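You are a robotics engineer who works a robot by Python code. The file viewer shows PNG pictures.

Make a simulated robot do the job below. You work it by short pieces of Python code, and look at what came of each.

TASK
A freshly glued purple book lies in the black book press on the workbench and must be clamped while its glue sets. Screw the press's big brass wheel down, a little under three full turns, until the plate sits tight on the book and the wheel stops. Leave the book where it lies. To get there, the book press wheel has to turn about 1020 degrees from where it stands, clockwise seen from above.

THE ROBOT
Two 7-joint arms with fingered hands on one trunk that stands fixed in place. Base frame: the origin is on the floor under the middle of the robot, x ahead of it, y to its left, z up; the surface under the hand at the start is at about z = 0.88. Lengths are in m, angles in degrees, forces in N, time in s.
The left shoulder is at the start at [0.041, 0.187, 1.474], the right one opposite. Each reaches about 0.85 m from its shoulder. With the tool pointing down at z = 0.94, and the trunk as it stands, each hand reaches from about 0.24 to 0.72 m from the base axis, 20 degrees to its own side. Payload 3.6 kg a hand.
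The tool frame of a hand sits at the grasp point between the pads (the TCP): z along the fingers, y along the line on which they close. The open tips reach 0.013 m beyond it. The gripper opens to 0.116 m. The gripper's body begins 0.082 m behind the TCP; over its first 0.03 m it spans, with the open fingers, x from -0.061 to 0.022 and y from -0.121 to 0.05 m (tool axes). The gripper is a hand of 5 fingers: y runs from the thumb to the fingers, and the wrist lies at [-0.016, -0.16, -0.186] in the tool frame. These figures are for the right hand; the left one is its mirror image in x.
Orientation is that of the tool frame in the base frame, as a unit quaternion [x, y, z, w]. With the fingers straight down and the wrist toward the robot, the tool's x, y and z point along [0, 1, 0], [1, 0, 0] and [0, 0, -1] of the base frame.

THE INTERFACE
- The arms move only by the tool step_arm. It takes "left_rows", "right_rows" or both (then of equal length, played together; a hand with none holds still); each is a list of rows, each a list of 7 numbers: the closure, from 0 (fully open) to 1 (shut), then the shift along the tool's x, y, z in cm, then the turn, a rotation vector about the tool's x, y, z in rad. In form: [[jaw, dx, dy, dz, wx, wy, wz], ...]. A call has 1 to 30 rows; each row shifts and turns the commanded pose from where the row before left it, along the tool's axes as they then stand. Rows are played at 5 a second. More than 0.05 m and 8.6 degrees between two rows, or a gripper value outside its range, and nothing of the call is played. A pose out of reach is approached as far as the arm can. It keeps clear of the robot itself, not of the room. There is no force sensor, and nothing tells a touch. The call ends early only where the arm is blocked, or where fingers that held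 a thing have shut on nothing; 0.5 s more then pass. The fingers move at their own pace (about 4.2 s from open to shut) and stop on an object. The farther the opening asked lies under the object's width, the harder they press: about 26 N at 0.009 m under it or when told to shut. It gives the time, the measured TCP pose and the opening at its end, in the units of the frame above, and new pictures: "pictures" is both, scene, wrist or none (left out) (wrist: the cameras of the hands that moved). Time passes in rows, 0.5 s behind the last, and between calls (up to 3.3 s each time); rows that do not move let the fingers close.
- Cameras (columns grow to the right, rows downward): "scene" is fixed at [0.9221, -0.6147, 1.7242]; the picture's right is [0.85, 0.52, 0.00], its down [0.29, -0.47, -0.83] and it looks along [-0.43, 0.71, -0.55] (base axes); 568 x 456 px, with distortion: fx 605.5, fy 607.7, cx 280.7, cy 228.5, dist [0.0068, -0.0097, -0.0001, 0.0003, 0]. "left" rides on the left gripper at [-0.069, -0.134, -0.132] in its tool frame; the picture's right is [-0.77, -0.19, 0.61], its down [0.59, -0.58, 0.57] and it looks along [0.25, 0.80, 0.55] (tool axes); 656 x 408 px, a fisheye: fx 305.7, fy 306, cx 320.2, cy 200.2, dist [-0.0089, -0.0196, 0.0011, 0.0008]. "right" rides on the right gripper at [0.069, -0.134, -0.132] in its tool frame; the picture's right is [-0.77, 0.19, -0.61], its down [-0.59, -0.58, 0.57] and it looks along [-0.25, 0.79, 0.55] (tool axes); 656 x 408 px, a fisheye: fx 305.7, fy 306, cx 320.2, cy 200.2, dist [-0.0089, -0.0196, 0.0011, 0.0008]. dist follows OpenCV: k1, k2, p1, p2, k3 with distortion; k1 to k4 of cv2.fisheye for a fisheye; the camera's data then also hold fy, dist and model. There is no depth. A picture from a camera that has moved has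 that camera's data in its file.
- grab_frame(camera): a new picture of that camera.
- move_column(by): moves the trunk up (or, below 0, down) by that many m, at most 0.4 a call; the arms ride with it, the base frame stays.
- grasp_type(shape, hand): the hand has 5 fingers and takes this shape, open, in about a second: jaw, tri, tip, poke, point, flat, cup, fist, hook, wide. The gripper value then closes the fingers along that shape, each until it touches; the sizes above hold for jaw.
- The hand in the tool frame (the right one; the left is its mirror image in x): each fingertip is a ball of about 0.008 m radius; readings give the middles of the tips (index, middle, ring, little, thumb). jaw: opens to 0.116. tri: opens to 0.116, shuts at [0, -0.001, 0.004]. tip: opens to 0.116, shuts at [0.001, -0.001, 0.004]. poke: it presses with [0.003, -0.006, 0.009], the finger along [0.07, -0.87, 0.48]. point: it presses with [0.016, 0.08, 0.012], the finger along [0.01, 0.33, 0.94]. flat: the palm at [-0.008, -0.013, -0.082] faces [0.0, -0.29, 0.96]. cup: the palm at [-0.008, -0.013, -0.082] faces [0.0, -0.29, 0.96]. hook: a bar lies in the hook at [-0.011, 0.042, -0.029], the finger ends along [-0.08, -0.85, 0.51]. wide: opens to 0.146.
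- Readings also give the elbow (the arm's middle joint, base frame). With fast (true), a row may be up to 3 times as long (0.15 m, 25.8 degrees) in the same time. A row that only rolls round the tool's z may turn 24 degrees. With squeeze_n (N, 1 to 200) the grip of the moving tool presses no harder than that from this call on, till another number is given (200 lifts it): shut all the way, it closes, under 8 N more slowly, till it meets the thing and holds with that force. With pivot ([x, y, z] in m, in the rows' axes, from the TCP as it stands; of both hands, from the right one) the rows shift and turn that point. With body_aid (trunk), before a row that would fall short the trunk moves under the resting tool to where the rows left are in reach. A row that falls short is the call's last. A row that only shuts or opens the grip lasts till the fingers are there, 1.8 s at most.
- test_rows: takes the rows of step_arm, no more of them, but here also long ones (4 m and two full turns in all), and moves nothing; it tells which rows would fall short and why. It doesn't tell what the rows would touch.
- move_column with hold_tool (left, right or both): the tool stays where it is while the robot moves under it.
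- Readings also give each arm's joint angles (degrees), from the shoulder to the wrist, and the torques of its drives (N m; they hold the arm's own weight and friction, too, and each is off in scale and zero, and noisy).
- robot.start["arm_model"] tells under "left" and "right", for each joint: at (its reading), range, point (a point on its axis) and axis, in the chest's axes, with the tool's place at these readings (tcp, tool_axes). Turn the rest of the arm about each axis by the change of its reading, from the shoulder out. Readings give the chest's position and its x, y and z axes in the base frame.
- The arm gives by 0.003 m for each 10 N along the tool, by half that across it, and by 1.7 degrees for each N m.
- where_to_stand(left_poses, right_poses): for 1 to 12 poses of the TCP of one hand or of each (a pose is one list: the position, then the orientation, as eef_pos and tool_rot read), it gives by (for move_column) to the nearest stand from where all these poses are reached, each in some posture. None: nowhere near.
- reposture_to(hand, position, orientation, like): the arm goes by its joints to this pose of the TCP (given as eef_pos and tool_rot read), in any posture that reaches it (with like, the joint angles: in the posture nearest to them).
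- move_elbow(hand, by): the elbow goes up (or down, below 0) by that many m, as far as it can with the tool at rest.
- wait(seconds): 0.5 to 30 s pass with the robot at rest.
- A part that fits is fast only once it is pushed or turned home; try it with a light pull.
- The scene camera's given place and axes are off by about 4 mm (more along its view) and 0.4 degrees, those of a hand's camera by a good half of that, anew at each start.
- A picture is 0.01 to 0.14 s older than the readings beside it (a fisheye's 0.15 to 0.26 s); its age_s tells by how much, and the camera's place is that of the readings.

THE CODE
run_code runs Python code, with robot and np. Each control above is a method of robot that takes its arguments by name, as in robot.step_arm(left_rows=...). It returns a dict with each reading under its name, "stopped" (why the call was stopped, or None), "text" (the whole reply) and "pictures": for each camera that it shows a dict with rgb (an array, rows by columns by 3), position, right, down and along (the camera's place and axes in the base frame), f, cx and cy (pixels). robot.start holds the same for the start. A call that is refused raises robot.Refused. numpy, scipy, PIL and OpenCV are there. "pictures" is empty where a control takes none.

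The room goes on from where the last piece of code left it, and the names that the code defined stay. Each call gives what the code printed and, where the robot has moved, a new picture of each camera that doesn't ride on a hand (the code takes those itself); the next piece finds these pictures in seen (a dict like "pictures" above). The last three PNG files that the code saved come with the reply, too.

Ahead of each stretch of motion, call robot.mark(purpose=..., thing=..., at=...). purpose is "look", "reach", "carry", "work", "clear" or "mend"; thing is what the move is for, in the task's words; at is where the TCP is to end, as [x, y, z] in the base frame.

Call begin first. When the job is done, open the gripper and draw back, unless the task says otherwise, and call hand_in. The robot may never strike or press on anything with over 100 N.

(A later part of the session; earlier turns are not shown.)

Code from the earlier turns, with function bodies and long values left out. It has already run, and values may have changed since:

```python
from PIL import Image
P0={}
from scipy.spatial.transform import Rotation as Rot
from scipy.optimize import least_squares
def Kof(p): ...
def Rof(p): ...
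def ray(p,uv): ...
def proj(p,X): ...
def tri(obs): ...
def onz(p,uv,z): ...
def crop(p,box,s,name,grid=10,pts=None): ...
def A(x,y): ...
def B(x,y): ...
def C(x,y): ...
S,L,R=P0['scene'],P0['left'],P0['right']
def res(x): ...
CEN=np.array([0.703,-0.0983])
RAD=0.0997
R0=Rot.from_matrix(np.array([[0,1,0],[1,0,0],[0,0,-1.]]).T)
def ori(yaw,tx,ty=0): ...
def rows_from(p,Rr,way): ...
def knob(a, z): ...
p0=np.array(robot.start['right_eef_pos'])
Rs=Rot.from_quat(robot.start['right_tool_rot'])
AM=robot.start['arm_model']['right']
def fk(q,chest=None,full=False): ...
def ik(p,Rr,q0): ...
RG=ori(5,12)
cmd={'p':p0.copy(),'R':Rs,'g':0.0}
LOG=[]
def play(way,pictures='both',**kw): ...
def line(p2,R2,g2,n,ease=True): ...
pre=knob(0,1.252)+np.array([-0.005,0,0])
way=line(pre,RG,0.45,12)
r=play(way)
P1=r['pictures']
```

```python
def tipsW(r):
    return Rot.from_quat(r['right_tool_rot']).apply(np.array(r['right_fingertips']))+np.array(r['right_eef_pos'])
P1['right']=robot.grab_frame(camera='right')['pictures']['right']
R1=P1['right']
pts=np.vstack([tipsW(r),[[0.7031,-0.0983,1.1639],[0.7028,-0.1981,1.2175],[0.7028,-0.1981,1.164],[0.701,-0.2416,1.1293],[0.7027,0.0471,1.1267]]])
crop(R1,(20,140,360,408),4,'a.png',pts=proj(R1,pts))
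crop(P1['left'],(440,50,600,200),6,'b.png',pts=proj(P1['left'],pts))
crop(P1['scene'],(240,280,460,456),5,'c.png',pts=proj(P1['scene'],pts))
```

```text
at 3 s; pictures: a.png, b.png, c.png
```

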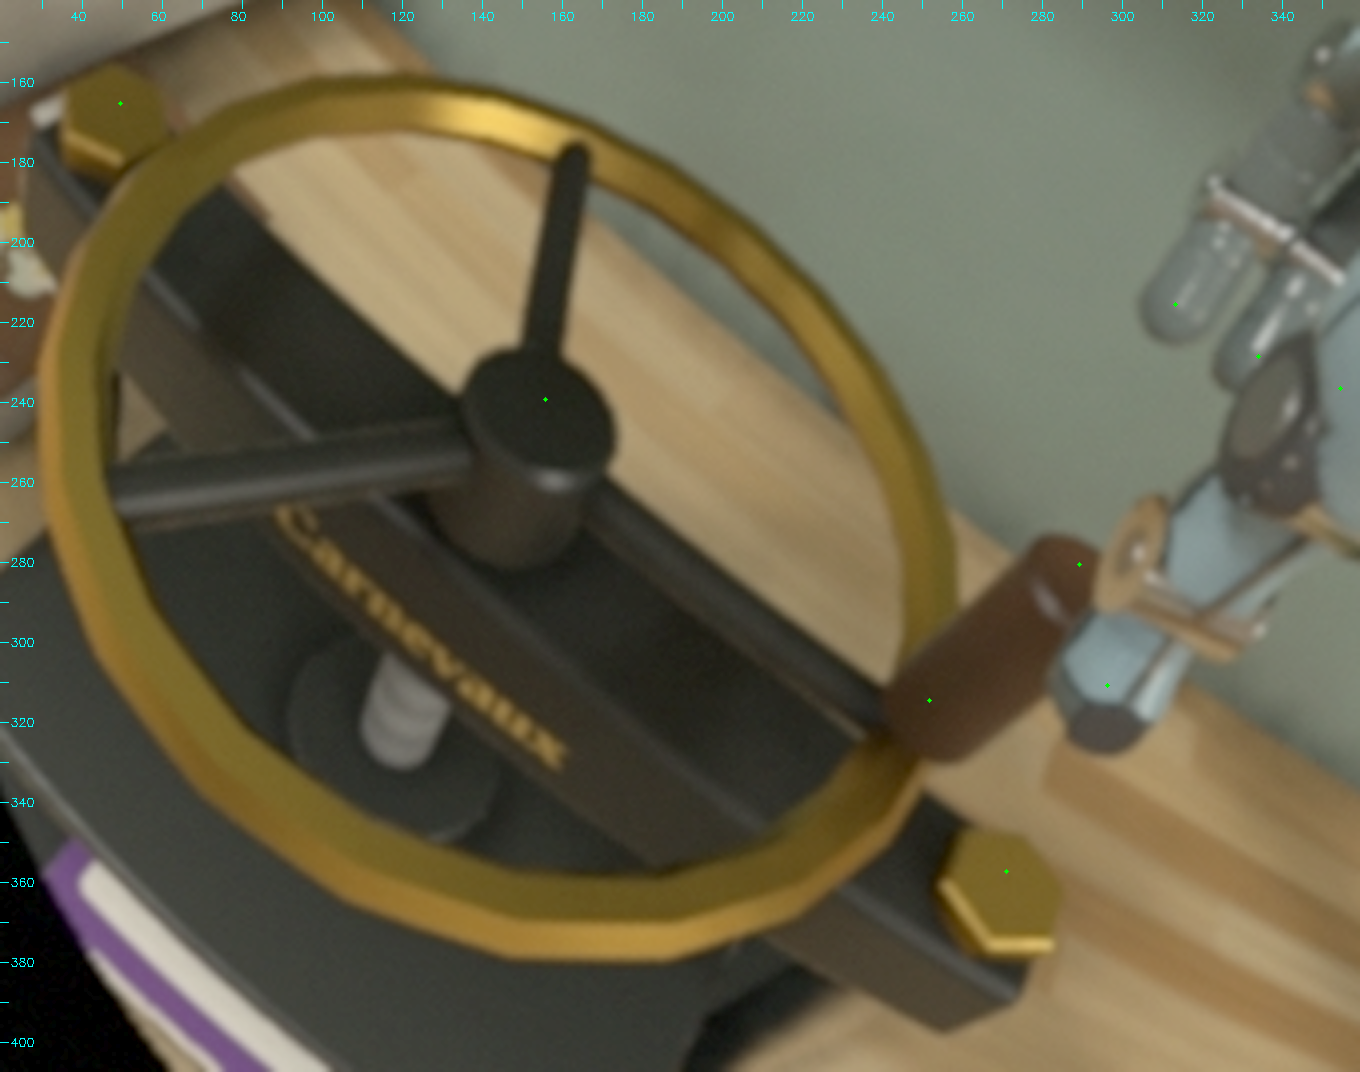

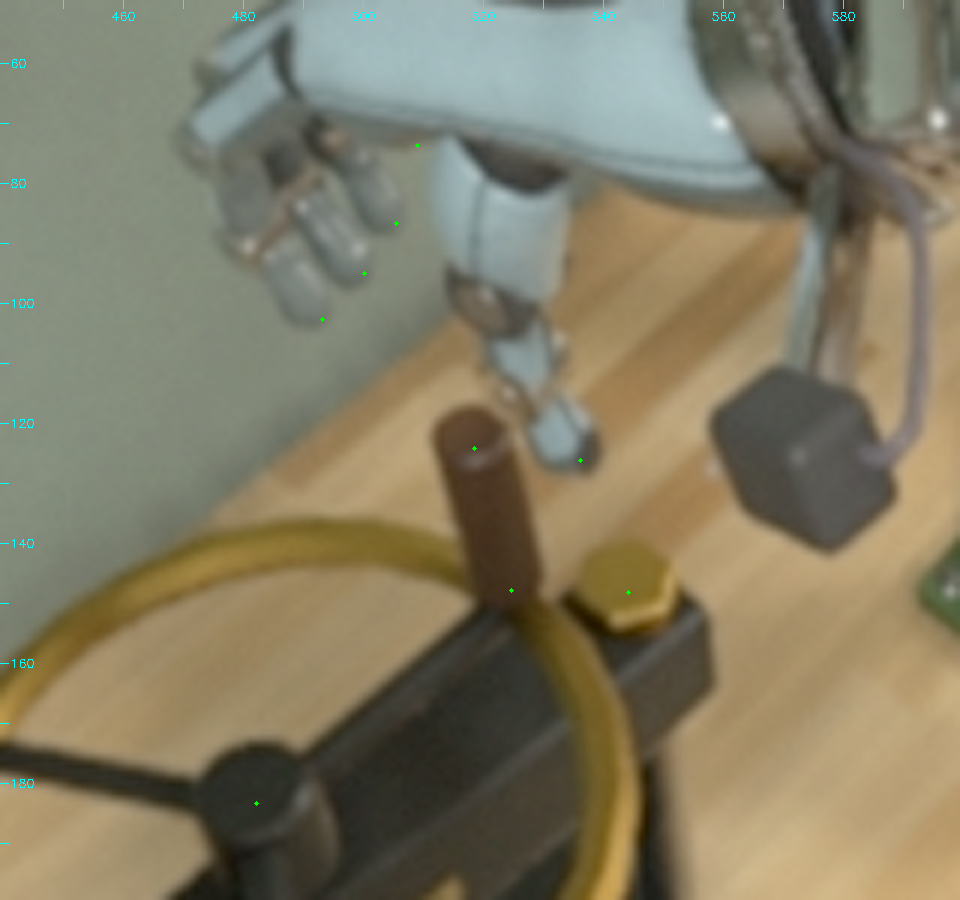

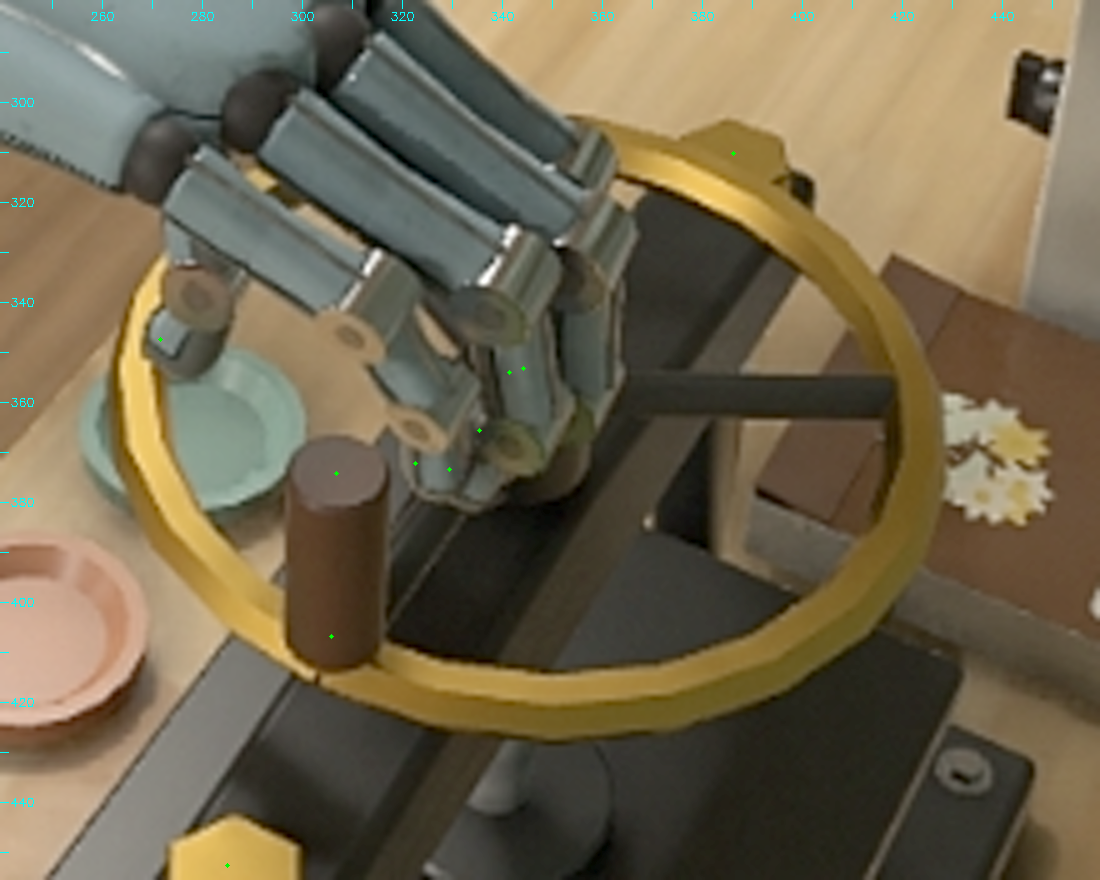

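```python
def D(x,y): return np.array([20+x/4-.5,140+y/4-.5])
def E(x,y): return np.array([440+x/6-.5,50+y/6-.5])
tw=tipsW(r)
def adj(p,x):
    q=dict(p);M=Rof(p);q['position']=np.array(p['position'])+M@x[:3]
    M2=M@Rot.from_rotvec(x[3:]).as_matrix();q['right'],q['down'],q['along']=M2.T;return q
obs={'hub':[('s',S,A(524,368)),('l',L,B(411,408)),('r',R,C(622,282)),('r',R1,D(538,413))],
'knob':[('s',S,A(338,471)),('l',L,B(592,113)),('r',R,C(940,341)),('r',R1,D(1072,577))],
'bR':[('s',S,A(234,860)),('l',L,B(722,233)),('r',R,C(928,640)),('r',R1,D(1002,885))],
'bL':[('s',S,A(732,155)),('l',L,B(102,733)),('r',R,C(322,141)),('r',R1,D(113,112))],
'pFL':[('l',L,B(383,1043)),('r',R,C(137,598))],
'pFR':[('l',L,B(864,650)),('r',R,C(606,1018))],
'baFL':[('l',L,B(357,1190)),('r',R,C(47,690)),('s',S,A(396,421))],
'baFR':[('l',L,B(945,710)),('r',R,C(627,1222))],
'boFL':[('l',L,B(537,1038)),('r',R,C(175,790)),('r',R1,D(46,876))],
'boFR':[('l',L,B(801,824)),('r',R,C(442,1040))]}
ctrl=[('r',R1,D(1178,304),tw[0]),('r',R1,D(1252,357),tw[1]),('l',L,E(305,303),tw[0]),('l',L,E(346,261),tw[1]),('l',L,E(379,208),tw[2]),('l',L,E(567,447),tw[4]),('s',S,A(183,345),tw[4])]
names=list(obs)
X0=np.concatenate([tri([(p,uv) for _,p,uv in obs[n]])[0] for n in names])
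def f(x):
    c={'s':x[:6],'l':x[6:12],'r':x[12:18]};o=[]
    for i,n in enumerate(names):
        for k,p,uv in obs[n]: o+=list((proj(adj(p,c[k]),x[18+3*i:21+3*i])[0]-uv)/0.7)
    for k,p,uv,X in ctrl: o+=list((proj(adj(p,c[k]),X)[0]-uv)/1.5)
    o+=list(c['s'][:3]/.004)+list(c['s'][3:]/np.radians(.4))
    for k in 'lr': o+=list(c[k][:3]/.0025)+list(c[k][3:]/np.radians(.25))
    return np.array(o)
s=least_squares(f,np.r_[np.zeros(18),X0],x_scale=.001)
cov=np.linalg.inv(s.jac.T@s.jac);sd=np.sqrt(np.diag(cov))
CAL={'scene':s.x[:6],'left':s.x[6:12],'right':s.x[12:18]};print(CAL,np.sqrt(np.mean(s.fun**2)))
PT={n:s.x[18+3*i:21+3*i] for i,n in enumerate(names)}
for i,n in enumerate(names): print(n,PT[n],sd[18+3*i:21+3*i])
```

```text
{'scene': array([ 0.001 , -0.0076, -0.0052, -0.0071, -0.0086, -0.002 ]), 'left': array([0.0024, 0.002 , 0.0007, 0.0002, 0.003 , 0.0067]), 'right': array([ 0.0012, -0.0004, -0.0005, -0.0012, -0.0022,  0.0064])} 0.9123955424725267
hub [ 0.6989 -0.099   1.165 ] [0.0014 0.0009 0.0015]
knob [ 0.6986 -0.1979  1.2178] [0.0013 0.0008 0.0011]
bR [ 0.6973 -0.2416  1.1286] [0.0013 0.001  0.0014]
bL [0.6982 0.0449 1.1296] [0.0017 0.0014 0.002 ]
pFL [0.605  0.0248 0.9839] [0.0025 0.0019 0.0043]
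pFR [ 0.6022 -0.2195  0.9869] [0.0025 0.0014 0.0042]
baFL [0.5773 0.0647 0.9246] [0.0018 0.002  0.0034]
baFR [ 0.58   -0.261   0.9073] [0.0027 0.0018 0.0056]
boFL [ 0.5854 -0.0269  0.9353] [0.0019 0.0014 0.004 ]
boFR [ 0.583  -0.1686  0.9307] [0.0025 0.0015 0.0048]
at 3 s; pictures: none, as the robot has not moved
```

```python
obs['baFL']=obs['baFL'][:2]
s=least_squares(f,np.r_[np.zeros(18),X0],x_scale=.001)
cov=np.linalg.inv(s.jac.T@s.jac);sd=np.sqrt(np.diag(cov))
CAL={'scene':s.x[:6],'left':s.x[6:12],'right':s.x[12:18]};print(CAL,np.sqrt(np.mean(s.fun**2)))
PT={n:s.x[18+3*i:21+3*i] for i,n in enumerate(names)}
for i,n in enumerate(names): print(n,PT[n],sd[18+3*i:21+3*i], (proj(adj(S,CAL['scene']),PT[n])[0]-[240,280]+.5)*5)
```

```text
{'scene': array([-0.0025, -0.0004, -0.0032,  0.0022, -0.0025,  0.0028]), 'left': array([0.0026, 0.0023, 0.0005, 0.0004, 0.0028, 0.0054]), 'right': array([-0.0001, -0.0008, -0.0014, -0.001 ,  0.0035, -0.0002])} 0.5504387151579556
hub [ 0.6989 -0.0993  1.1647] [0.0014 0.0009 0.0015] [524.4623 367.4697]
knob [ 0.6987 -0.1982  1.2178] [0.0013 0.0008 0.0011] [339.7654 470.6566]
bR [ 0.6968 -0.2421  1.1297] [0.0013 0.001  0.0014] [231.1287 861.7649]
bL [0.6985 0.0449 1.1283] [0.0017 0.0014 0.002 ] [732.9549 153.7148]
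pFL [0.607  0.0245 0.9783] [0.0026 0.0019 0.0045] [410.8133 437.5014]
pFR [ 0.6039 -0.2214  0.9835] [0.0026 0.0015 0.0043] [-21.3114 992.4202]
baFL [0.5846 0.0668 0.9024] [0.0028 0.0024 0.0058] [404.1563 488.3844]
baFR [ 0.5822 -0.2639  0.9021] [0.0028 0.0018 0.0059] [-157.5561 1248.3986]
boFL [ 0.5867 -0.028   0.9304] [0.0019 0.0015 0.0042] [277.443  617.6257]
boFR [ 0.585  -0.1706  0.9258] [0.0026 0.0015 0.005 ] [ 32.8093 949.854 ]
at 3 s; pictures: none, as the robot has not moved
```

```python
CEN=np.array([0.6980,-0.0990]); RAD=0.0997   # TCP circle (tips sit 1 mm ahead of the TCP)
ZG=1.193
robot.mark(purpose='reach',thing='crank knob of the book press wheel',at=[float(v) for v in knob(0,ZG)])
way=line(knob(0,ZG),RG,0.6,5)+[(1.0,knob(0,ZG),RG)]
r=play(way)
def grab():
    return {c:robot.grab_frame(camera=c)['pictures'][c] for c in ['scene','left','right']}
P2=grab()
crop(P2['right'],(200,100,460,340),4,'a.png')
crop(P2['left'],(400,60,600,260),5,'b.png')
crop(P2['scene'],(240,280,460,456),5,'c.png')
print(tipsW(r))
```

```text
t 6.0 stopped None pos [0.6972, -0.1963, 1.1926] err mm [-0.8  2.4 -0.4] rot err [0.  0.1 0.1] w 0.0195
 q [45.3, 45.9, -39.6, 84.2, 25.9, -45.7, 43.1] tau [12.12, 7.54, 7.57, 4.41, -1.14, 0.89, 0.0] elbow [0.2529, -0.3749, 1.3256] chest [0.0009, 0.0013, 1.4562]
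 tips [[0.0083, 0.0135, 0.0039], [-0.0095, 0.0192, 0.0043], [-0.0263, 0.0124, -0.0015], [-0.0441, 0.0156, -0.0162], [0.0002, -0.0148, 0.0048]]
[[ 0.7104 -0.1868  1.1916]
 [ 0.7176 -0.204   1.1924]
 [ 0.7113 -0.2214  1.1966]
 [ 0.713  -0.2392  1.2117]
 [ 0.6838 -0.1973  1.1848]]
at 6 s; pictures: scene, a.png, b.png, c.png
```

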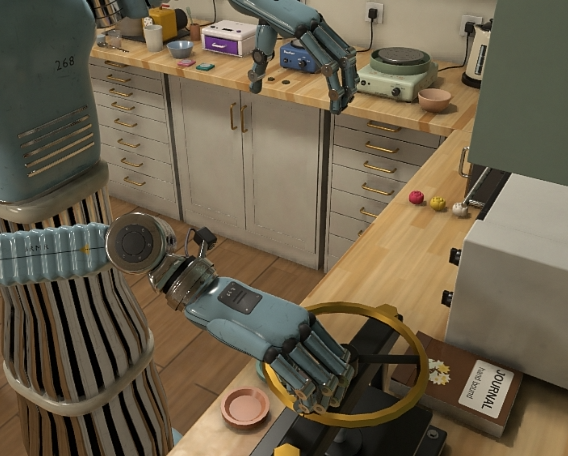

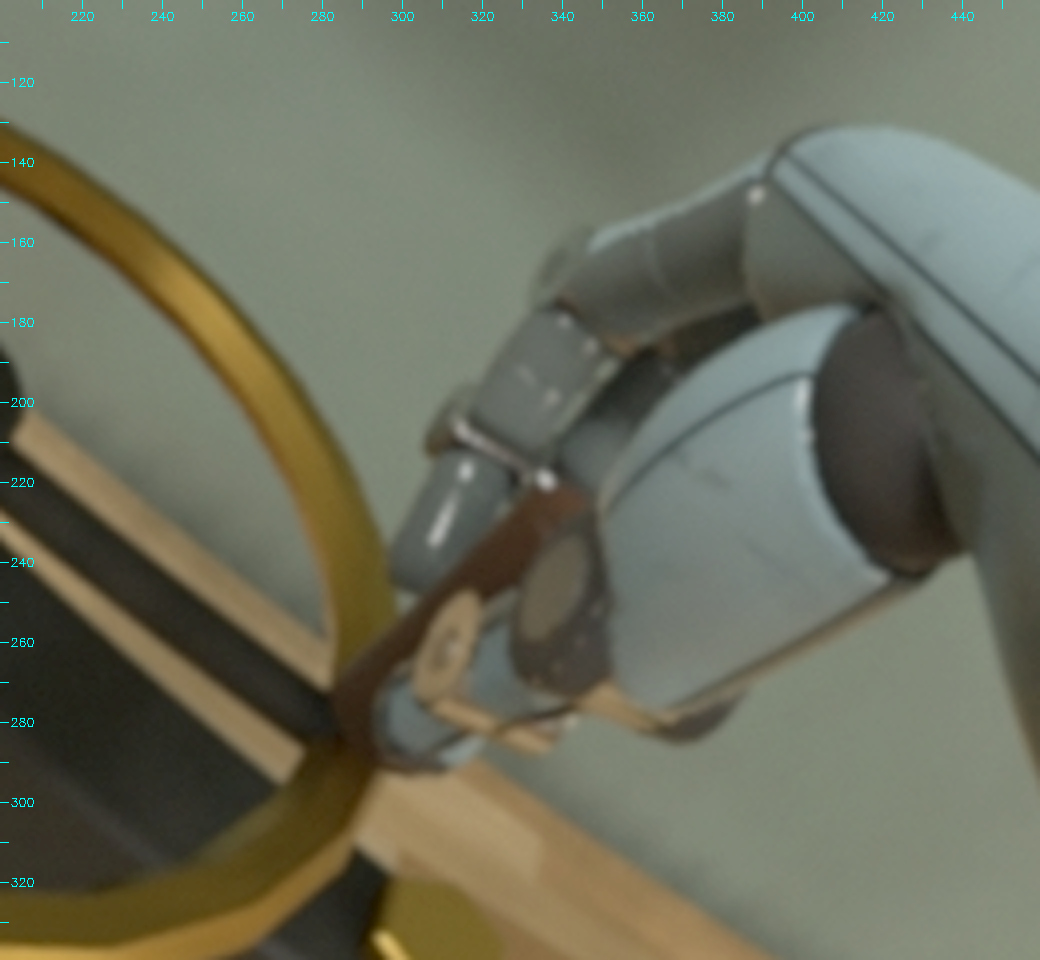

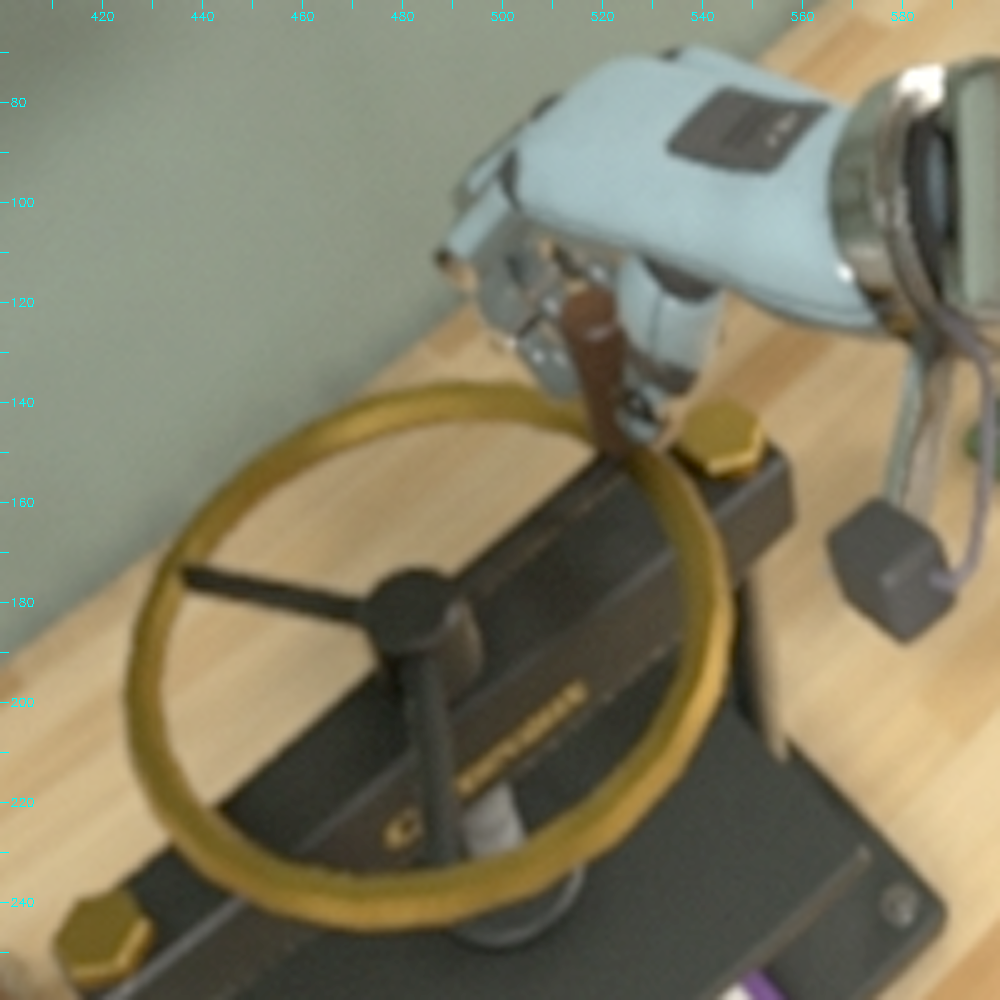

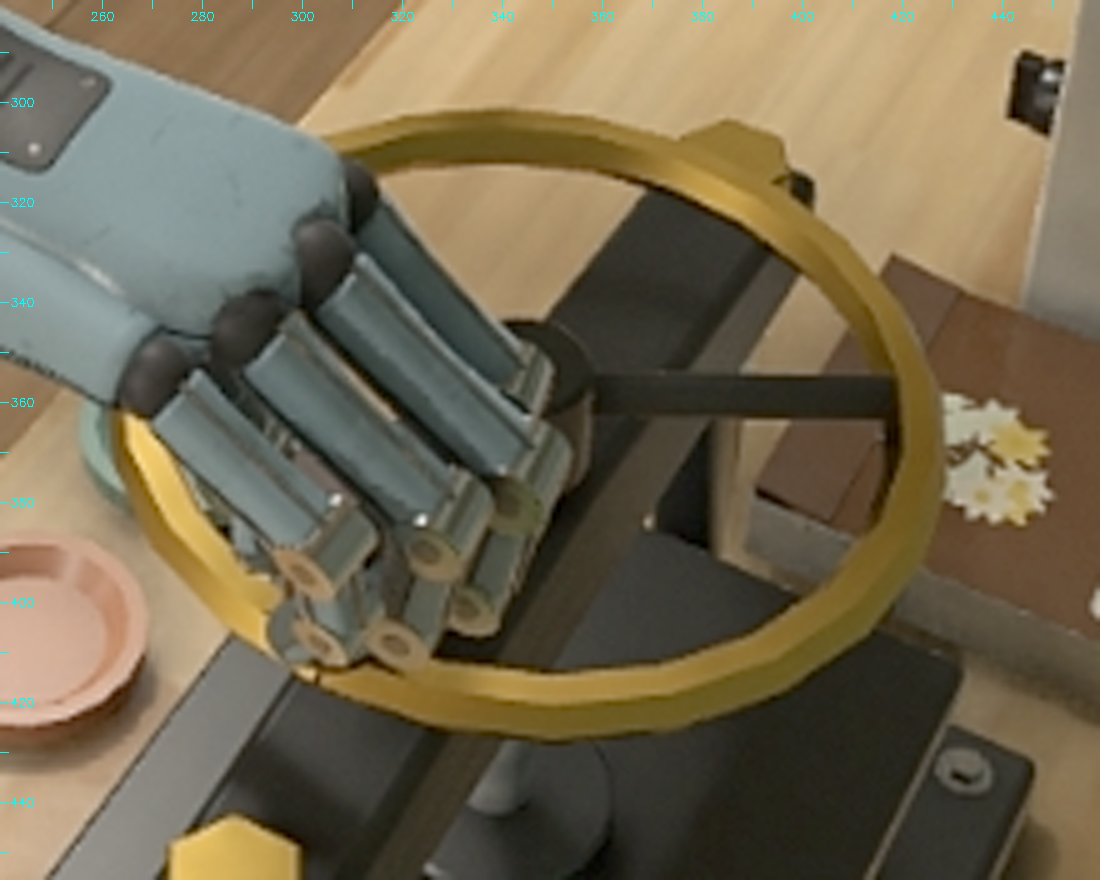

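```python
ANG=0
def crank(angles,zf=lambda a:ZG,**kw):
    global ANG
    way=[(1.0,knob(a,zf(a)),RG) for a in angles]
    t=robot.test_rows(right_rows=rows_from(cmd['p'],cmd['R'],way))['text']
    assert t.startswith('every row'),t
    robot.mark(purpose='work',thing='book press wheel',at=[float(v) for v in way[-1][1]])
    r=play(way,**kw); ANG=angles[-1]; return r
HUB=PT['hub']
def wheelpts(a,dz=0):
    o=[HUB+[0,0,dz]]
    for k in range(3):
        t=np.radians(-90-a+120*k)
        for rr_ in (.03,.05,.07,.09): o.append([HUB[0]+rr_*np.cos(t),HUB[1]+rr_*np.sin(t),1.156+dz])
    for t in np.radians(np.arange(0,360,20)): o.append([HUB[0]+.1*np.cos(t),HUB[1]+.1*np.sin(t),1.156+dz])
    t=np.radians(-90-a);o.append([HUB[0]+.1*np.cos(t),HUB[1]+.1*np.sin(t),1.2178+dz])
    return np.array(o)
def show(P,a,dz=0):
    w=wheelpts(a,dz)
    crop(P['right'],(100,60,500,408),3,'a.png',pts=proj(adj(P['right'],CAL['right']),w))
    crop(P['left'],(370,60,630,350),4,'b.png',pts=proj(adj(P['left'],CAL['left']),w))
    crop(P['scene'],(220,240,460,456),4,'c.png',pts=proj(adj(P['scene'],CAL['scene']),w))
r=crank([5,14,24,36,48,60,72,84,96,108,120])
P3=grab();show(P3,ANG);print(tipsW(r))
```

```text
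t 8.8 stopped None pos [0.6091, -0.0478, 1.192] err mm [-2.6  1.3 -1. ] rot err [ 0.1  0.2 -0.5] w 0.0111
 q [42.2, 32.2, -43.2, 104.3, 5.8, -71.1, 56.4] tau [10.8, 3.86, 7.0, 6.55, -1.75, 1.05, -0.06] elbow [0.2564, -0.3095, 1.2717] chest [0.0011, -0.0014, 1.4547]
 tips [[0.0077, 0.0067, 0.003], [-0.0103, 0.0141, 0.0044], [-0.0283, 0.0, -0.0027], [-0.044, 0.0096, -0.017], [0.0061, -0.0049, 0.0]]
[[ 0.6156 -0.0396  1.1904]
 [ 0.6246 -0.0569  1.1906]
 [ 0.6108 -0.0761  1.1946]
 [ 0.6185 -0.0912  1.2105]
 [ 0.6038 -0.0421  1.191 ]]
at 9 s; pictures: scene, a.png, b.png, c.png
```

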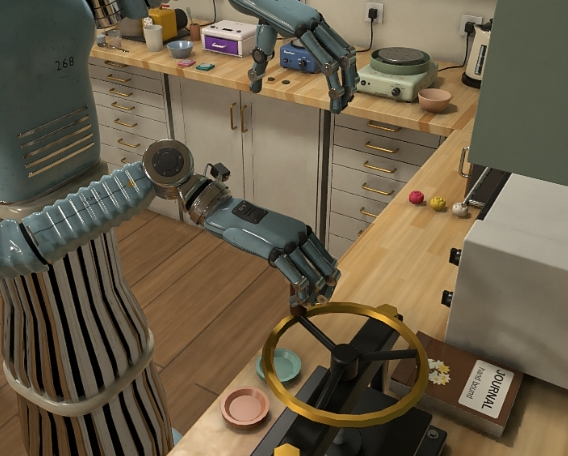

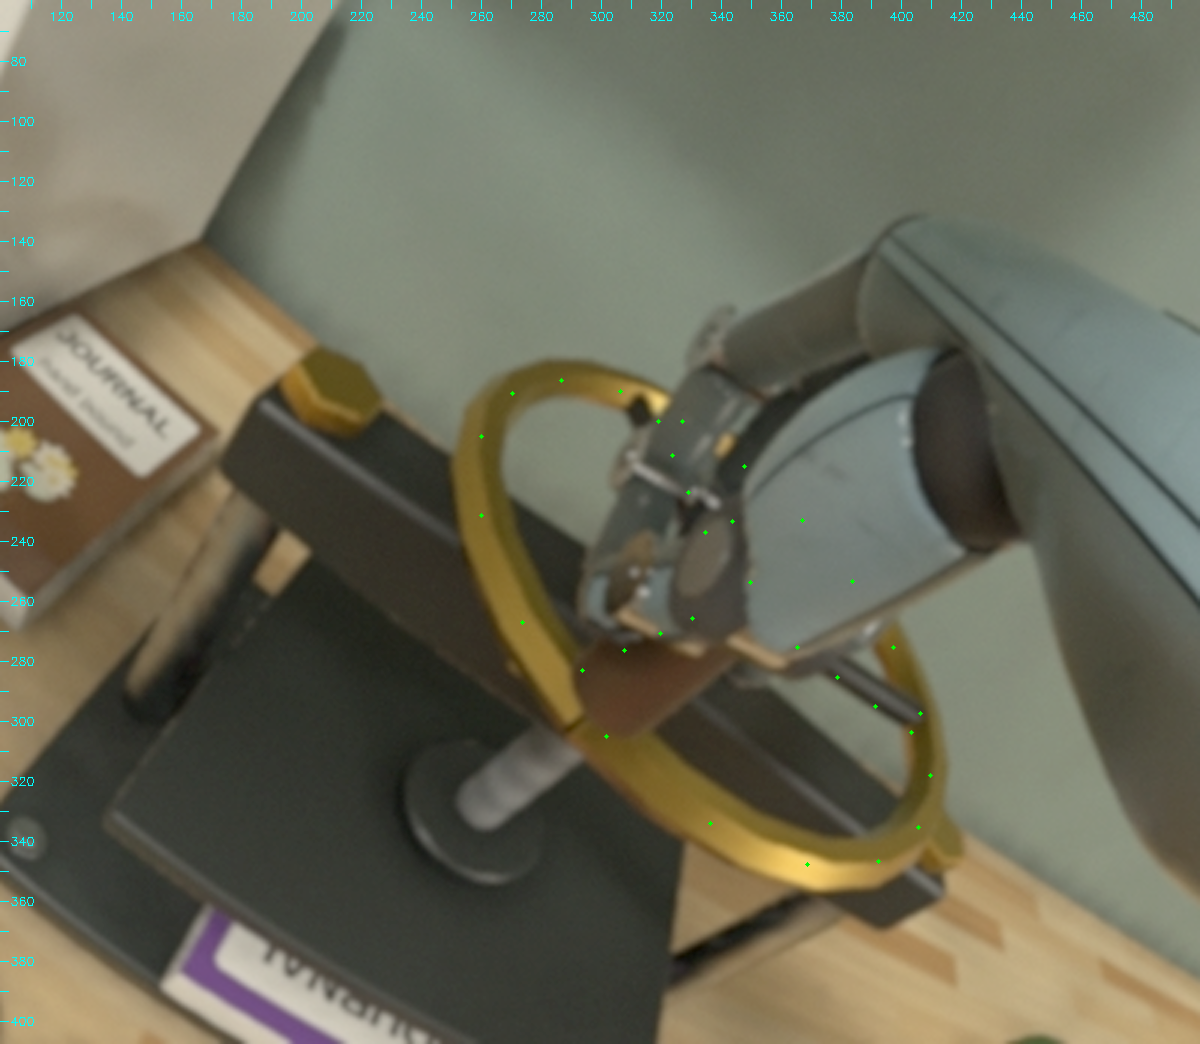

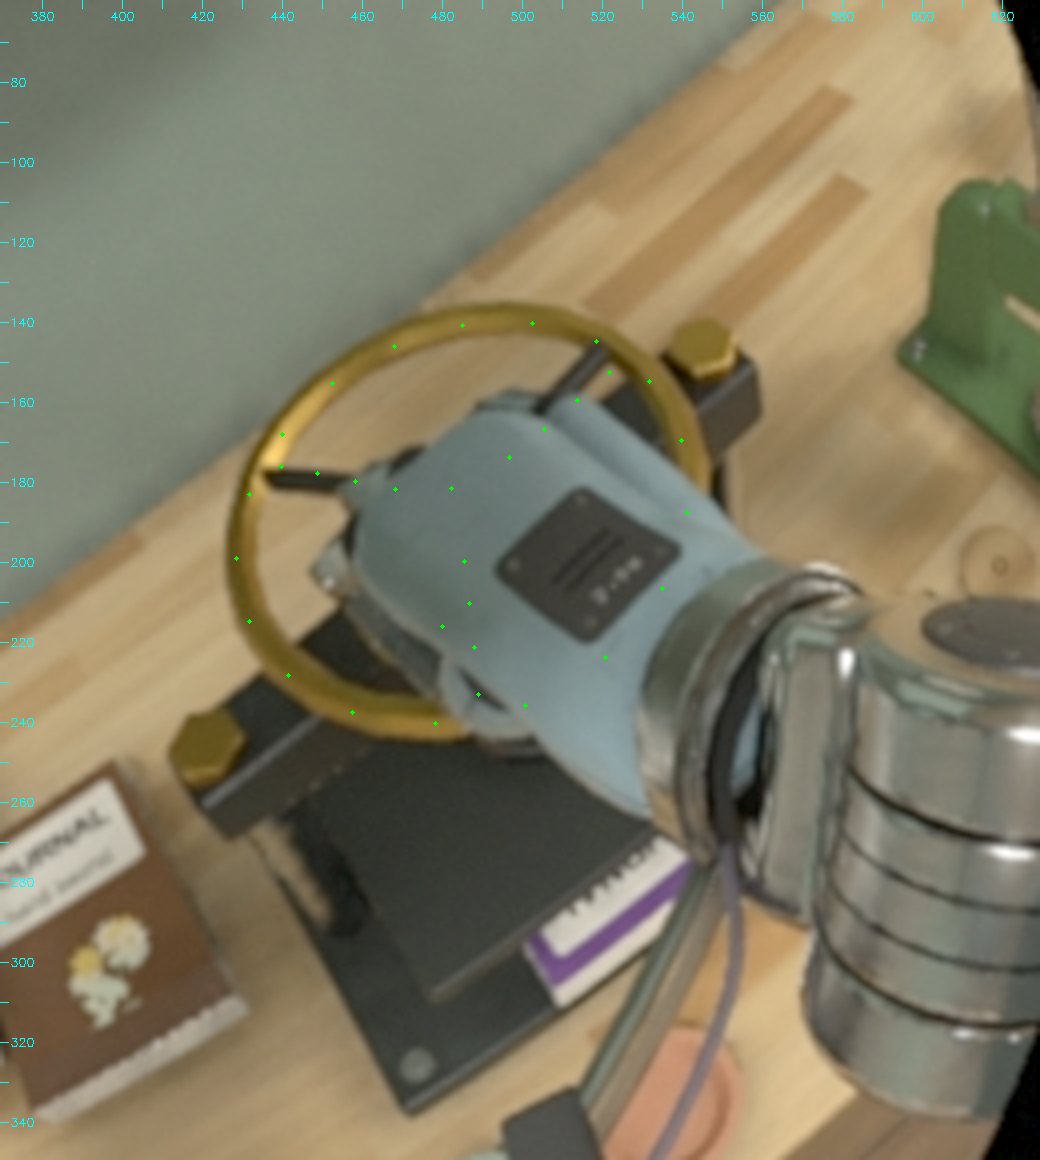

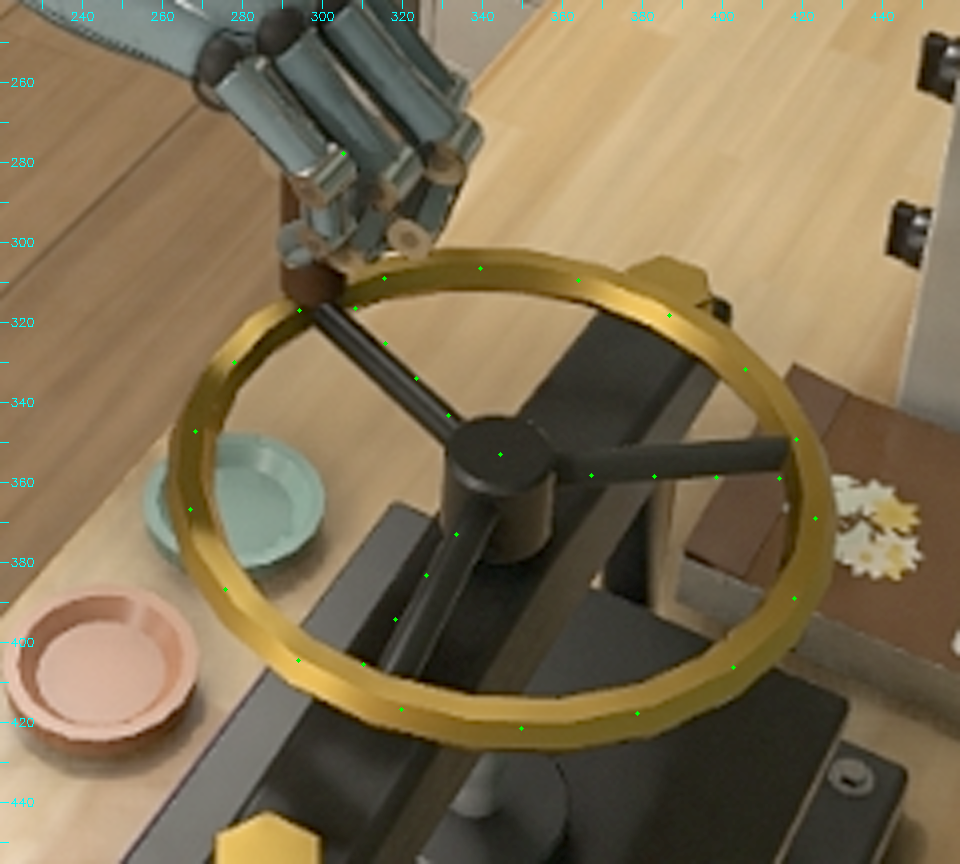

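```python
def intool(p,r,cal):
    q=adj(p,cal);Rt=Rot.from_quat(r['right_tool_rot']).inv()
    q['position']=Rt.apply(q['position']-np.array(r['right_eef_pos']))
    for k in ('right','down','along'): q[k]=Rt.apply(q[k])
    return q
rs_=[robot.start]+[l[1] for l in LOG]
Sc=[intool(P['scene'],r_,CAL['scene']) for P,r_ in zip([P0,P1,P2,P3],rs_)]
def F(x,y): return np.array([220+x/4-.5,240+y/4-.5])
def H(x,y): return np.array([x/2-.5,y/2-.5])
print('little MCP',tri([(Sc[1],A(160,160)),(Sc[2],A(158,375)),(Sc[3],F(222,60))]))
print('ring MCP',tri([(Sc[0],H(24,522)),(Sc[1],A(260,108)),(Sc[2],A(248,328)),(Sc[3],F(295,20))]))
print('middle MCP',tri([(Sc[0],H(79,497)),(Sc[1],A(330,38)),(Sc[2],A(320,257))]))
print('index MCP',tri([(Sc[0],H(108,472)),(Sc[2],A(345,192))]))
def onx(p,uv,x):
    o,d=ray(p,uv);return o+d*(x-o[0])/d[0]
print('little PIP,DIP',onx(Sc[1],A(350,338),-.06),onx(Sc[1],A(418,428),-.056),'ring',onx(Sc[1],A(490,315),-.039),onx(Sc[1],A(515,445),-.037))
print('little PIP,DIP',onx(Sc[2],A(303,572),-.06),onx(Sc[2],A(318,642),-.056),'ring',onx(Sc[2],A(428,552),-.039),onx(Sc[2],A(397,645),-.037))
for r_ in rs_:
    p,Rm,pts,axs=fk(r_['right_joint angles'],r_,True)
    M=np.linalg.solve(axs[4:],np.array(r_['right_joint torques'][4:]))
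    print(p-np.array(r_['right_eef_pos']),'wrist moment',M, r_['chest axes'])
crop(P3['scene'],(100,120,380,340),4,'a.png')
crop(P1['left'],(450,10,640,160),6,'b.png')
crop(P0['scene'],(220,0,380,130),6,'c.png')
```

```text
little MCP (array([-0.0481, -0.0007, -0.0895]), [array([-0.4, -0.3]), array([0.6, 0.2]), array([-0.2,  0.1])])
ring MCP (array([-0.0361,  0.0179, -0.0967]), [array([-0.7, -0.2]), array([ 0.7, -1.1]), array([ 2.6, -0.8]), array([-2.3,  1.5])])
middle MCP (array([-0.007 ,  0.0172, -0.0913]), [array([-0.1,  0.3]), array([-0.4,  0.2]), array([ 0.4, -0.4])])
index MCP (array([ 0.0129,  0.0137, -0.0922]), [array([-0. ,  0.1]), array([-0. , -0.1])])
little PIP,DIP [-0.06    0.0408 -0.0632] [-0.056   0.0489 -0.0396] ring [-0.039   0.0594 -0.0552] [-0.037   0.0585 -0.0208]
little PIP,DIP [-0.06    0.0304 -0.0551] [-0.056   0.0273 -0.0311] ring [-0.039   0.0473 -0.0451] [-0.037   0.0338 -0.0133]
[-0.0005  0.0014  0.0007] wrist moment [ 0.0306 -1.1648  0.0011] [[1.0, 0.0004, -0.0034], [-0.0004, 1.0, 0.0001], [0.0034, -0.0001, 1.0]]
[0.0001 0.0018 0.0006] wrist moment [ 0.2182 -1.5151 -0.1207] [[1.0, 0.0001, -0.0035], [-0.0001, 1.0, 0.0], [0.0035, 0.0, 1.0]]
[-0.0011  0.0013  0.0007] wrist moment [-0.121  -1.7555 -0.4829] [[1.0, 0.0004, -0.0034], [-0.0004, 1.0, -0.0002], [0.0034, 0.0002, 1.0]]
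[ 0.0007 -0.0024 -0.0002] wrist moment [ 0.0494 -2.1074 -0.0913] [[1.0, 0.0022, -0.0034], [-0.0022, 1.0, 0.0002], [0.0034, -0.0002, 1.0]]
at 9 s; pictures: a.png, b.png, c.png
```

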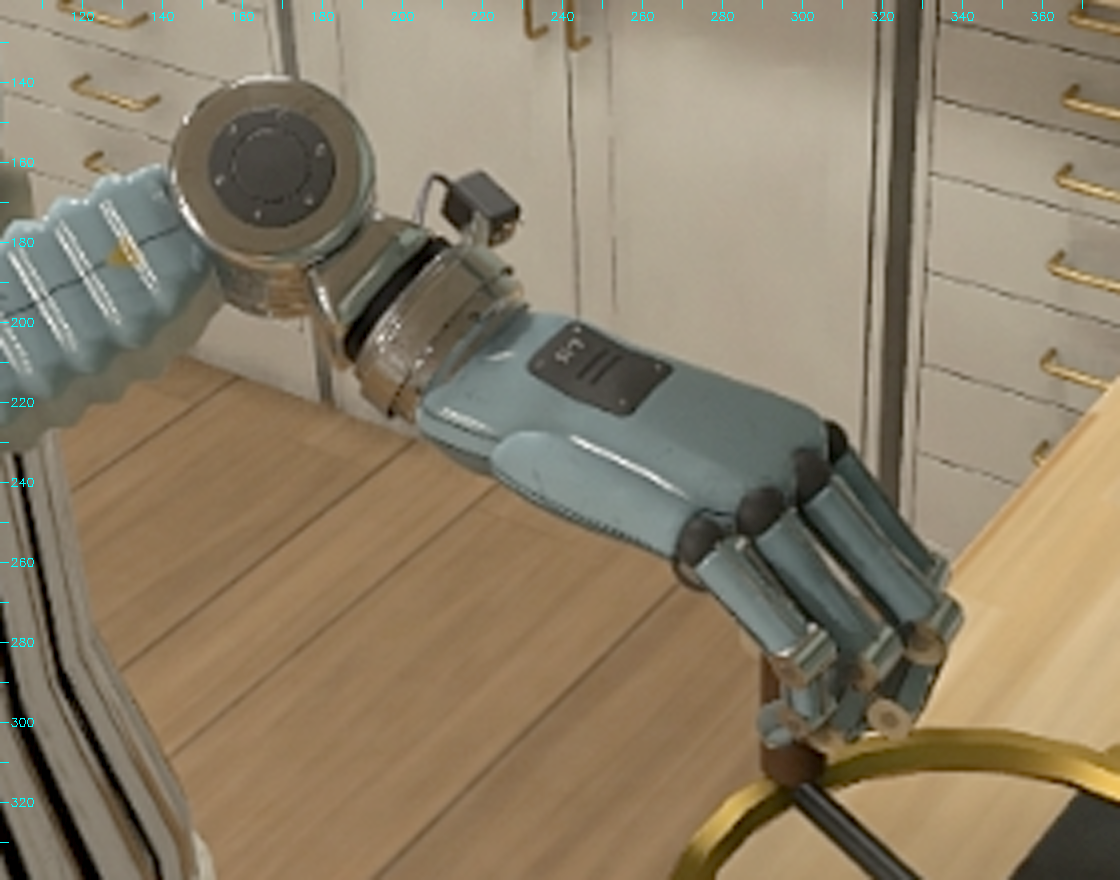

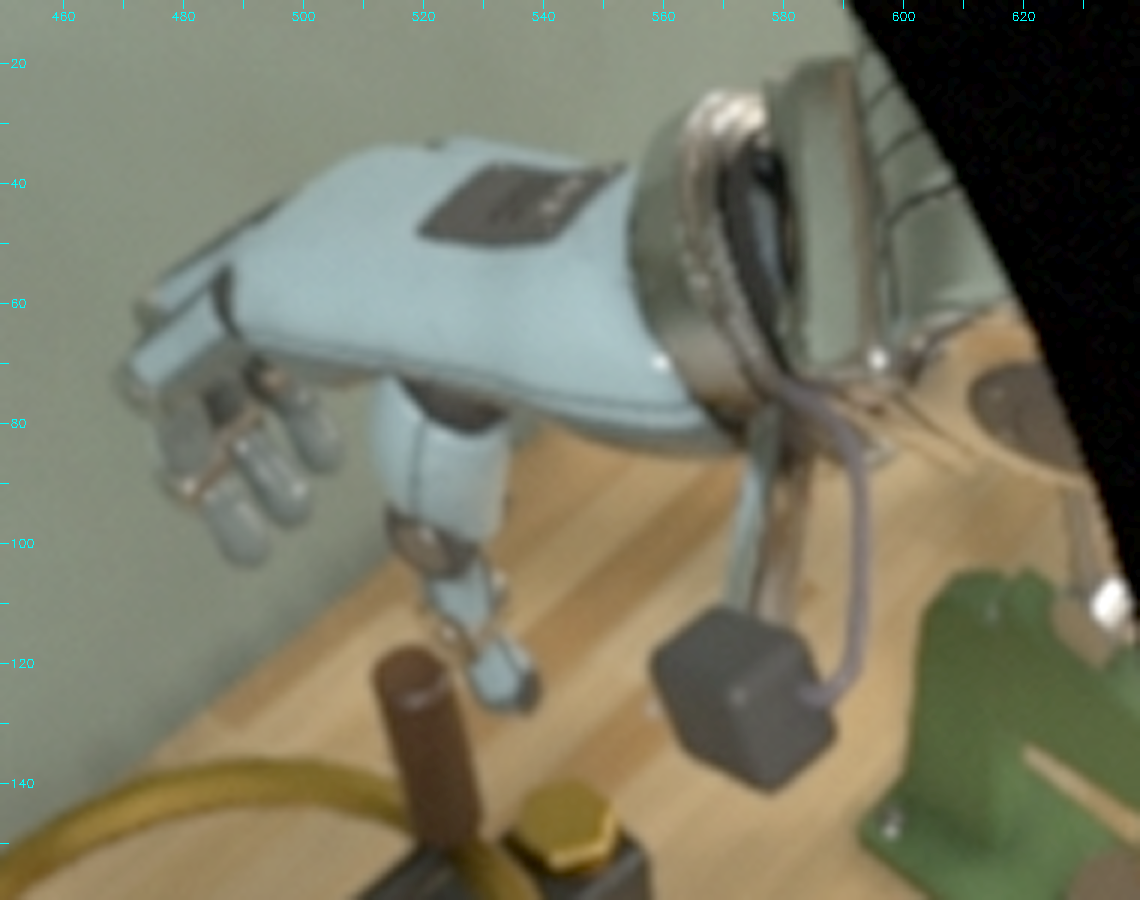

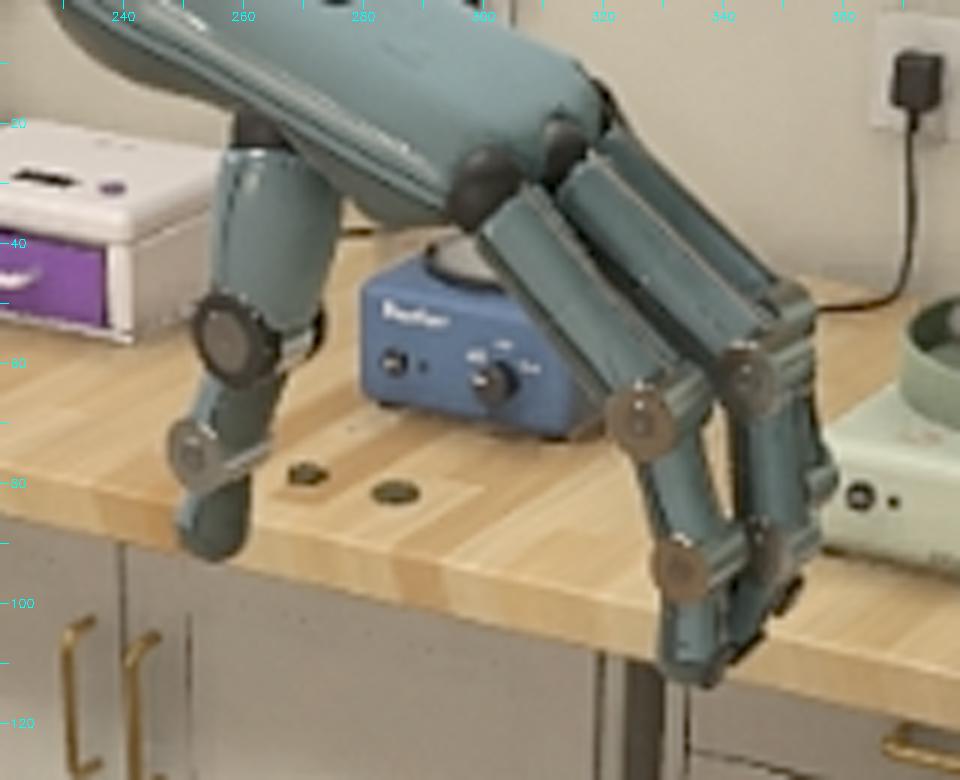

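```python
La,Ra,R1a,Sa=adj(L,CAL['left']),adj(R,CAL['right']),adj(R1,CAL['right']),adj(S,CAL['scene'])
R3a=adj(P3['right'],CAL['right'])
def G(x,y): return np.array([100+x/3-.5,60+y/3-.5])
print('bar L top',tri([(La,B(100,810)),(Ra,C(258,178)),(R1a,D(35,140)),(R3a,G(263,400))]))
print('bar R top',tri([(La,B(786,272)),(R1a,D(1018,998)),(R3a,G(942,888))]))
print('spoke end a',tri([(Sa,A(893,397)),(La,B(182,378)),(Ra,C(671,140)),(R1a,D(575,158))]))
print('spoke end b',tri([(Sa,A(334,173)),(La,B(440,665)),(Ra,C(345,314)),(R1a,D(113,498))]))
TIP=np.array([0.016,0.08,0.012]); WC=PT['hub'][:2].copy()
def dial(th,z,Rg,r_=0.074):
    t=np.radians(th); return np.array([WC[0]+r_*np.cos(t),WC[1]+r_*np.sin(t),z])-Rg.apply(TIP)
for yaw,tx in [(8,-19),(8,-15),(12,-15),(8,-10)]:
    Rg=ori(yaw,tx)
    way=[(0.5,cmd['p']+[0,-.03,.05],RG),(0.5,dial(295,1.2,Rg),Rg)]+[(0.5,dial(t,1.137,Rg),Rg) for t in range(295,-90,-20)]
    t=robot.test_rows(right_rows=rows_from(cmd['p'],cmd['R'],way))
    q,e=ik(dial(8,1.137,Rg),Rg,np.array([60,40,-30,50,30,-40,40.]))
    q2,e=ik(dial(170,1.137,Rg),Rg,np.array([45,40,-40,100,10,-70,50.]))
    print(yaw,tx,t['text'].split('\n')[0],np.round(q),np.round(q2),'finger dir',Rg.apply([.01,.33,.94]),'cam at 90',dial(90,1.137,Rg)+Rg.apply([.069,-.134,-.132]))
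```

```text
bar L top (array([0.6835, 0.0612, 1.1122]), [array([0. , 0.5]), array([-0., -1.]), array([0.8, 0.1]), array([-0. ,  1.4])])
bar R top (array([ 0.6802, -0.2586,  1.1132]), [array([-0.1, -1.9]), array([-3.2, -1.6]), array([0.2, 2.1])])
spoke end a (array([ 0.7822, -0.0521,  1.1573]), [array([ 0.8, -0.2]), array([ 1. , -0.1]), array([-0.4,  0.5]), array([ 0. , -1.6])])
spoke end b (array([ 0.6187, -0.0539,  1.1597]), [array([ 0.7, -0.3]), array([1.6, 0.5]), array([-0.3,  0.4]), array([ 0.9, -2.9])])
8 -19 every row is in reach [ 69.  23. -36.  42.  45. -69.  14.] [ 48.  38. -36.  97.  42. -88.  39.] finger dir [ 0.0045  0.0107 -0.9962] cam at 90 [0.5375 0.0055 1.3428]
8 -15 every row is in reach [ 65.  27. -38.  52.  45. -66.  20.] [ 45.  40. -37. 102.  39. -84.  41.] finger dir [ 0.0733  0.0204 -0.9934] cam at 90 [0.5237 0.0036 1.3315]
12 -15 every row is in reach [ 65.  27. -37.  50.  47. -65.  13.] [ 45.  42. -36. 101.  42. -82.  37.] finger dir [ 0.0717  0.0255 -0.9934] cam at 90 [ 0.5221 -0.0087  1.3315]
8 -10 every row is in reach [ 60.  30. -41.  61.  42. -63.  26.] [ 42.  42. -38. 106.  35. -80.  44.] finger dir [ 0.1588  0.0324 -0.983 ] cam at 90 [0.5075 0.0013 1.316 ]
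at 9 s; pictures: scene
```

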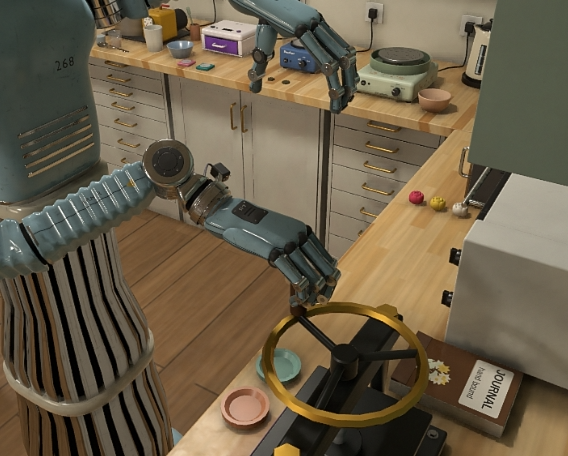

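```python
RD=ori(8,-19)
def bez(ctrl,R2,g2,n):
    from math import comb
    c=[cmd['p']]+[np.array(x) for x in ctrl];m=len(c)-1
    ss=np.linspace(0,1,200);pts=sum(comb(m,k)*((1-ss)**(m-k)*ss**k)[:,None]*c[k] for k in range(m+1))
    d=np.r_[0,np.cumsum(np.linalg.norm(np.diff(pts,axis=0),axis=1))];d/=d[-1]
    w=(cmd['R'].inv()*R2).as_rotvec();way=[]
    for i in range(1,n+1):
        u=i/n;e=3*u*u-2*u**3;s=.5*u+.5*e
        way.append((g2,np.array([np.interp(s,d,pts[:,k]) for k in range(3)]),cmd['R']*Rot.from_rotvec(w*e)))
    return way
goal=dial(297,1.195,RD)
way=[(0.62,cmd['p'].copy(),RG)]+bez([cmd['p']+[0,-.008,.07],goal+[-.02,.06,.03],goal],RD,0.0,11)
print(goal,robot.test_rows(right_rows=rows_from(cmd['p'],cmd['R'],way))['text'])
robot.mark(purpose='mend',thing='book press wheel: new hold at a spoke, after the thumb slid off the knob',at=[float(v) for v in goal])
r=play(way,pictures='none')
r=robot.grasp_type(shape='point',hand='right');print(r['text'])
r4=r;P4=grab()
w=np.vstack([wheelpts(113),tipsW(r)])
crop(P4['right'],(0,60,500,408),3,'a.png',pts=proj(adj(P4['right'],CAL['right']),w))
crop(P4['left'],(370,0,630,300),4,'b.png',pts=proj(adj(P4['left'],CAL['left']),w))
crop(P4['scene'],(180,200,460,456),4,'c.png',pts=proj(adj(P4['scene'],CAL['scene']),w))
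print(tipsW(r))
```

```text
[ 0.6636 -0.1911  1.2324] every row is in reach
right fingertips at the last pose, as now bent (base frame): [[0.667, -0.182, 1.228], [0.676, -0.199, 1.223], [0.668, -0.218, 1.235], [0.684, -0.232, 1.245], [0.658, -0.186, 1.234]]
t 12.7 stopped None pos [0.6635, -0.1926, 1.2306] err mm [-0.1 -1.5 -1.8] rot err [0.2 0.1 0.1] w 0.1157
 q [63.1, 38.9, -33.5, 64.7, 52.4, -79.6, 17.0] tau [13.23, 5.74, 5.62, 5.21, -0.13, 0.8, 0.0] elbow [0.3134, -0.3198, 1.3883] chest [0.0012, -0.0007, 1.4554]
 tips [[0.0078, 0.0658, 0.0037], [-0.01, 0.0657, 0.005], [-0.0284, 0.0659, 0.0], [-0.0441, 0.0629, -0.017], [-0.0002, -0.0671, 0.0035]]
time_s: 14.3
left_eef_pos: [0.5203, 0.0777, 1.4158]
left_tool_rot: [0.707, 0.707, 0.0, 0.0]
left_gripper_width: 0.116
left_shape: jaw
left_fingertips: [[-0.0086, 0.0659, 0.0049], [0.0106, 0.0661, 0.0053], [0.0276, 0.0655, 0.0007], [0.0435, 0.0662, -0.02], [-0.0001, -0.0668, 0.0041]]
left_joint angles: [87.2, 58.9, -55.6, 118.8, 60.5, -91.9, 75.2]
left_joint torques: [19.79, 5.31, 6.1, -2.76, -1.36, 0.39, 0.37]
left_elbow: [0.2916, 0.3667, 1.5313]
right_eef_pos: [0.6635, -0.1921, 1.2308]
right_tool_rot: [0.646, 0.745, -0.125, -0.109]
right_gripper_width: 0.0
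right_shape: point
right_fingertips: [[0.0157, 0.0806, 0.0021], [-0.0108, -0.0271, -0.0473], [-0.025, -0.0311, -0.056], [-0.0372, -0.0314, -0.0568], [0.0197, 0.0317, -0.0374]]
right_joint angles: [63.1, 38.9, -33.6, 64.8, 52.3, -79.6, 17.2]
right_joint torques: [12.91, 6.43, 5.34, 4.93, -0.12, 0.85, 0.0]
right_elbow: [0.3113, -0.3172, 1.3877]
trunk travel left (down, up): [-0.648, 0.115]
chest position: [0.0012, -0.0005, 1.4554]
chest axes: [[1.0, 0.0, -0.0034], [0.0, 1.0, 0.0], [0.0034, 0.0, 1.0]]
[[ 0.736  -0.1659  1.2025]
 [ 0.655  -0.2043  1.2844]
 [ 0.6561 -0.2185  1.2939]
 [ 0.6578 -0.2306  1.2947]
 [ 0.7025 -0.1667  1.2558]]
at 14 s; pictures: scene, a.png, b.png, c.png
```

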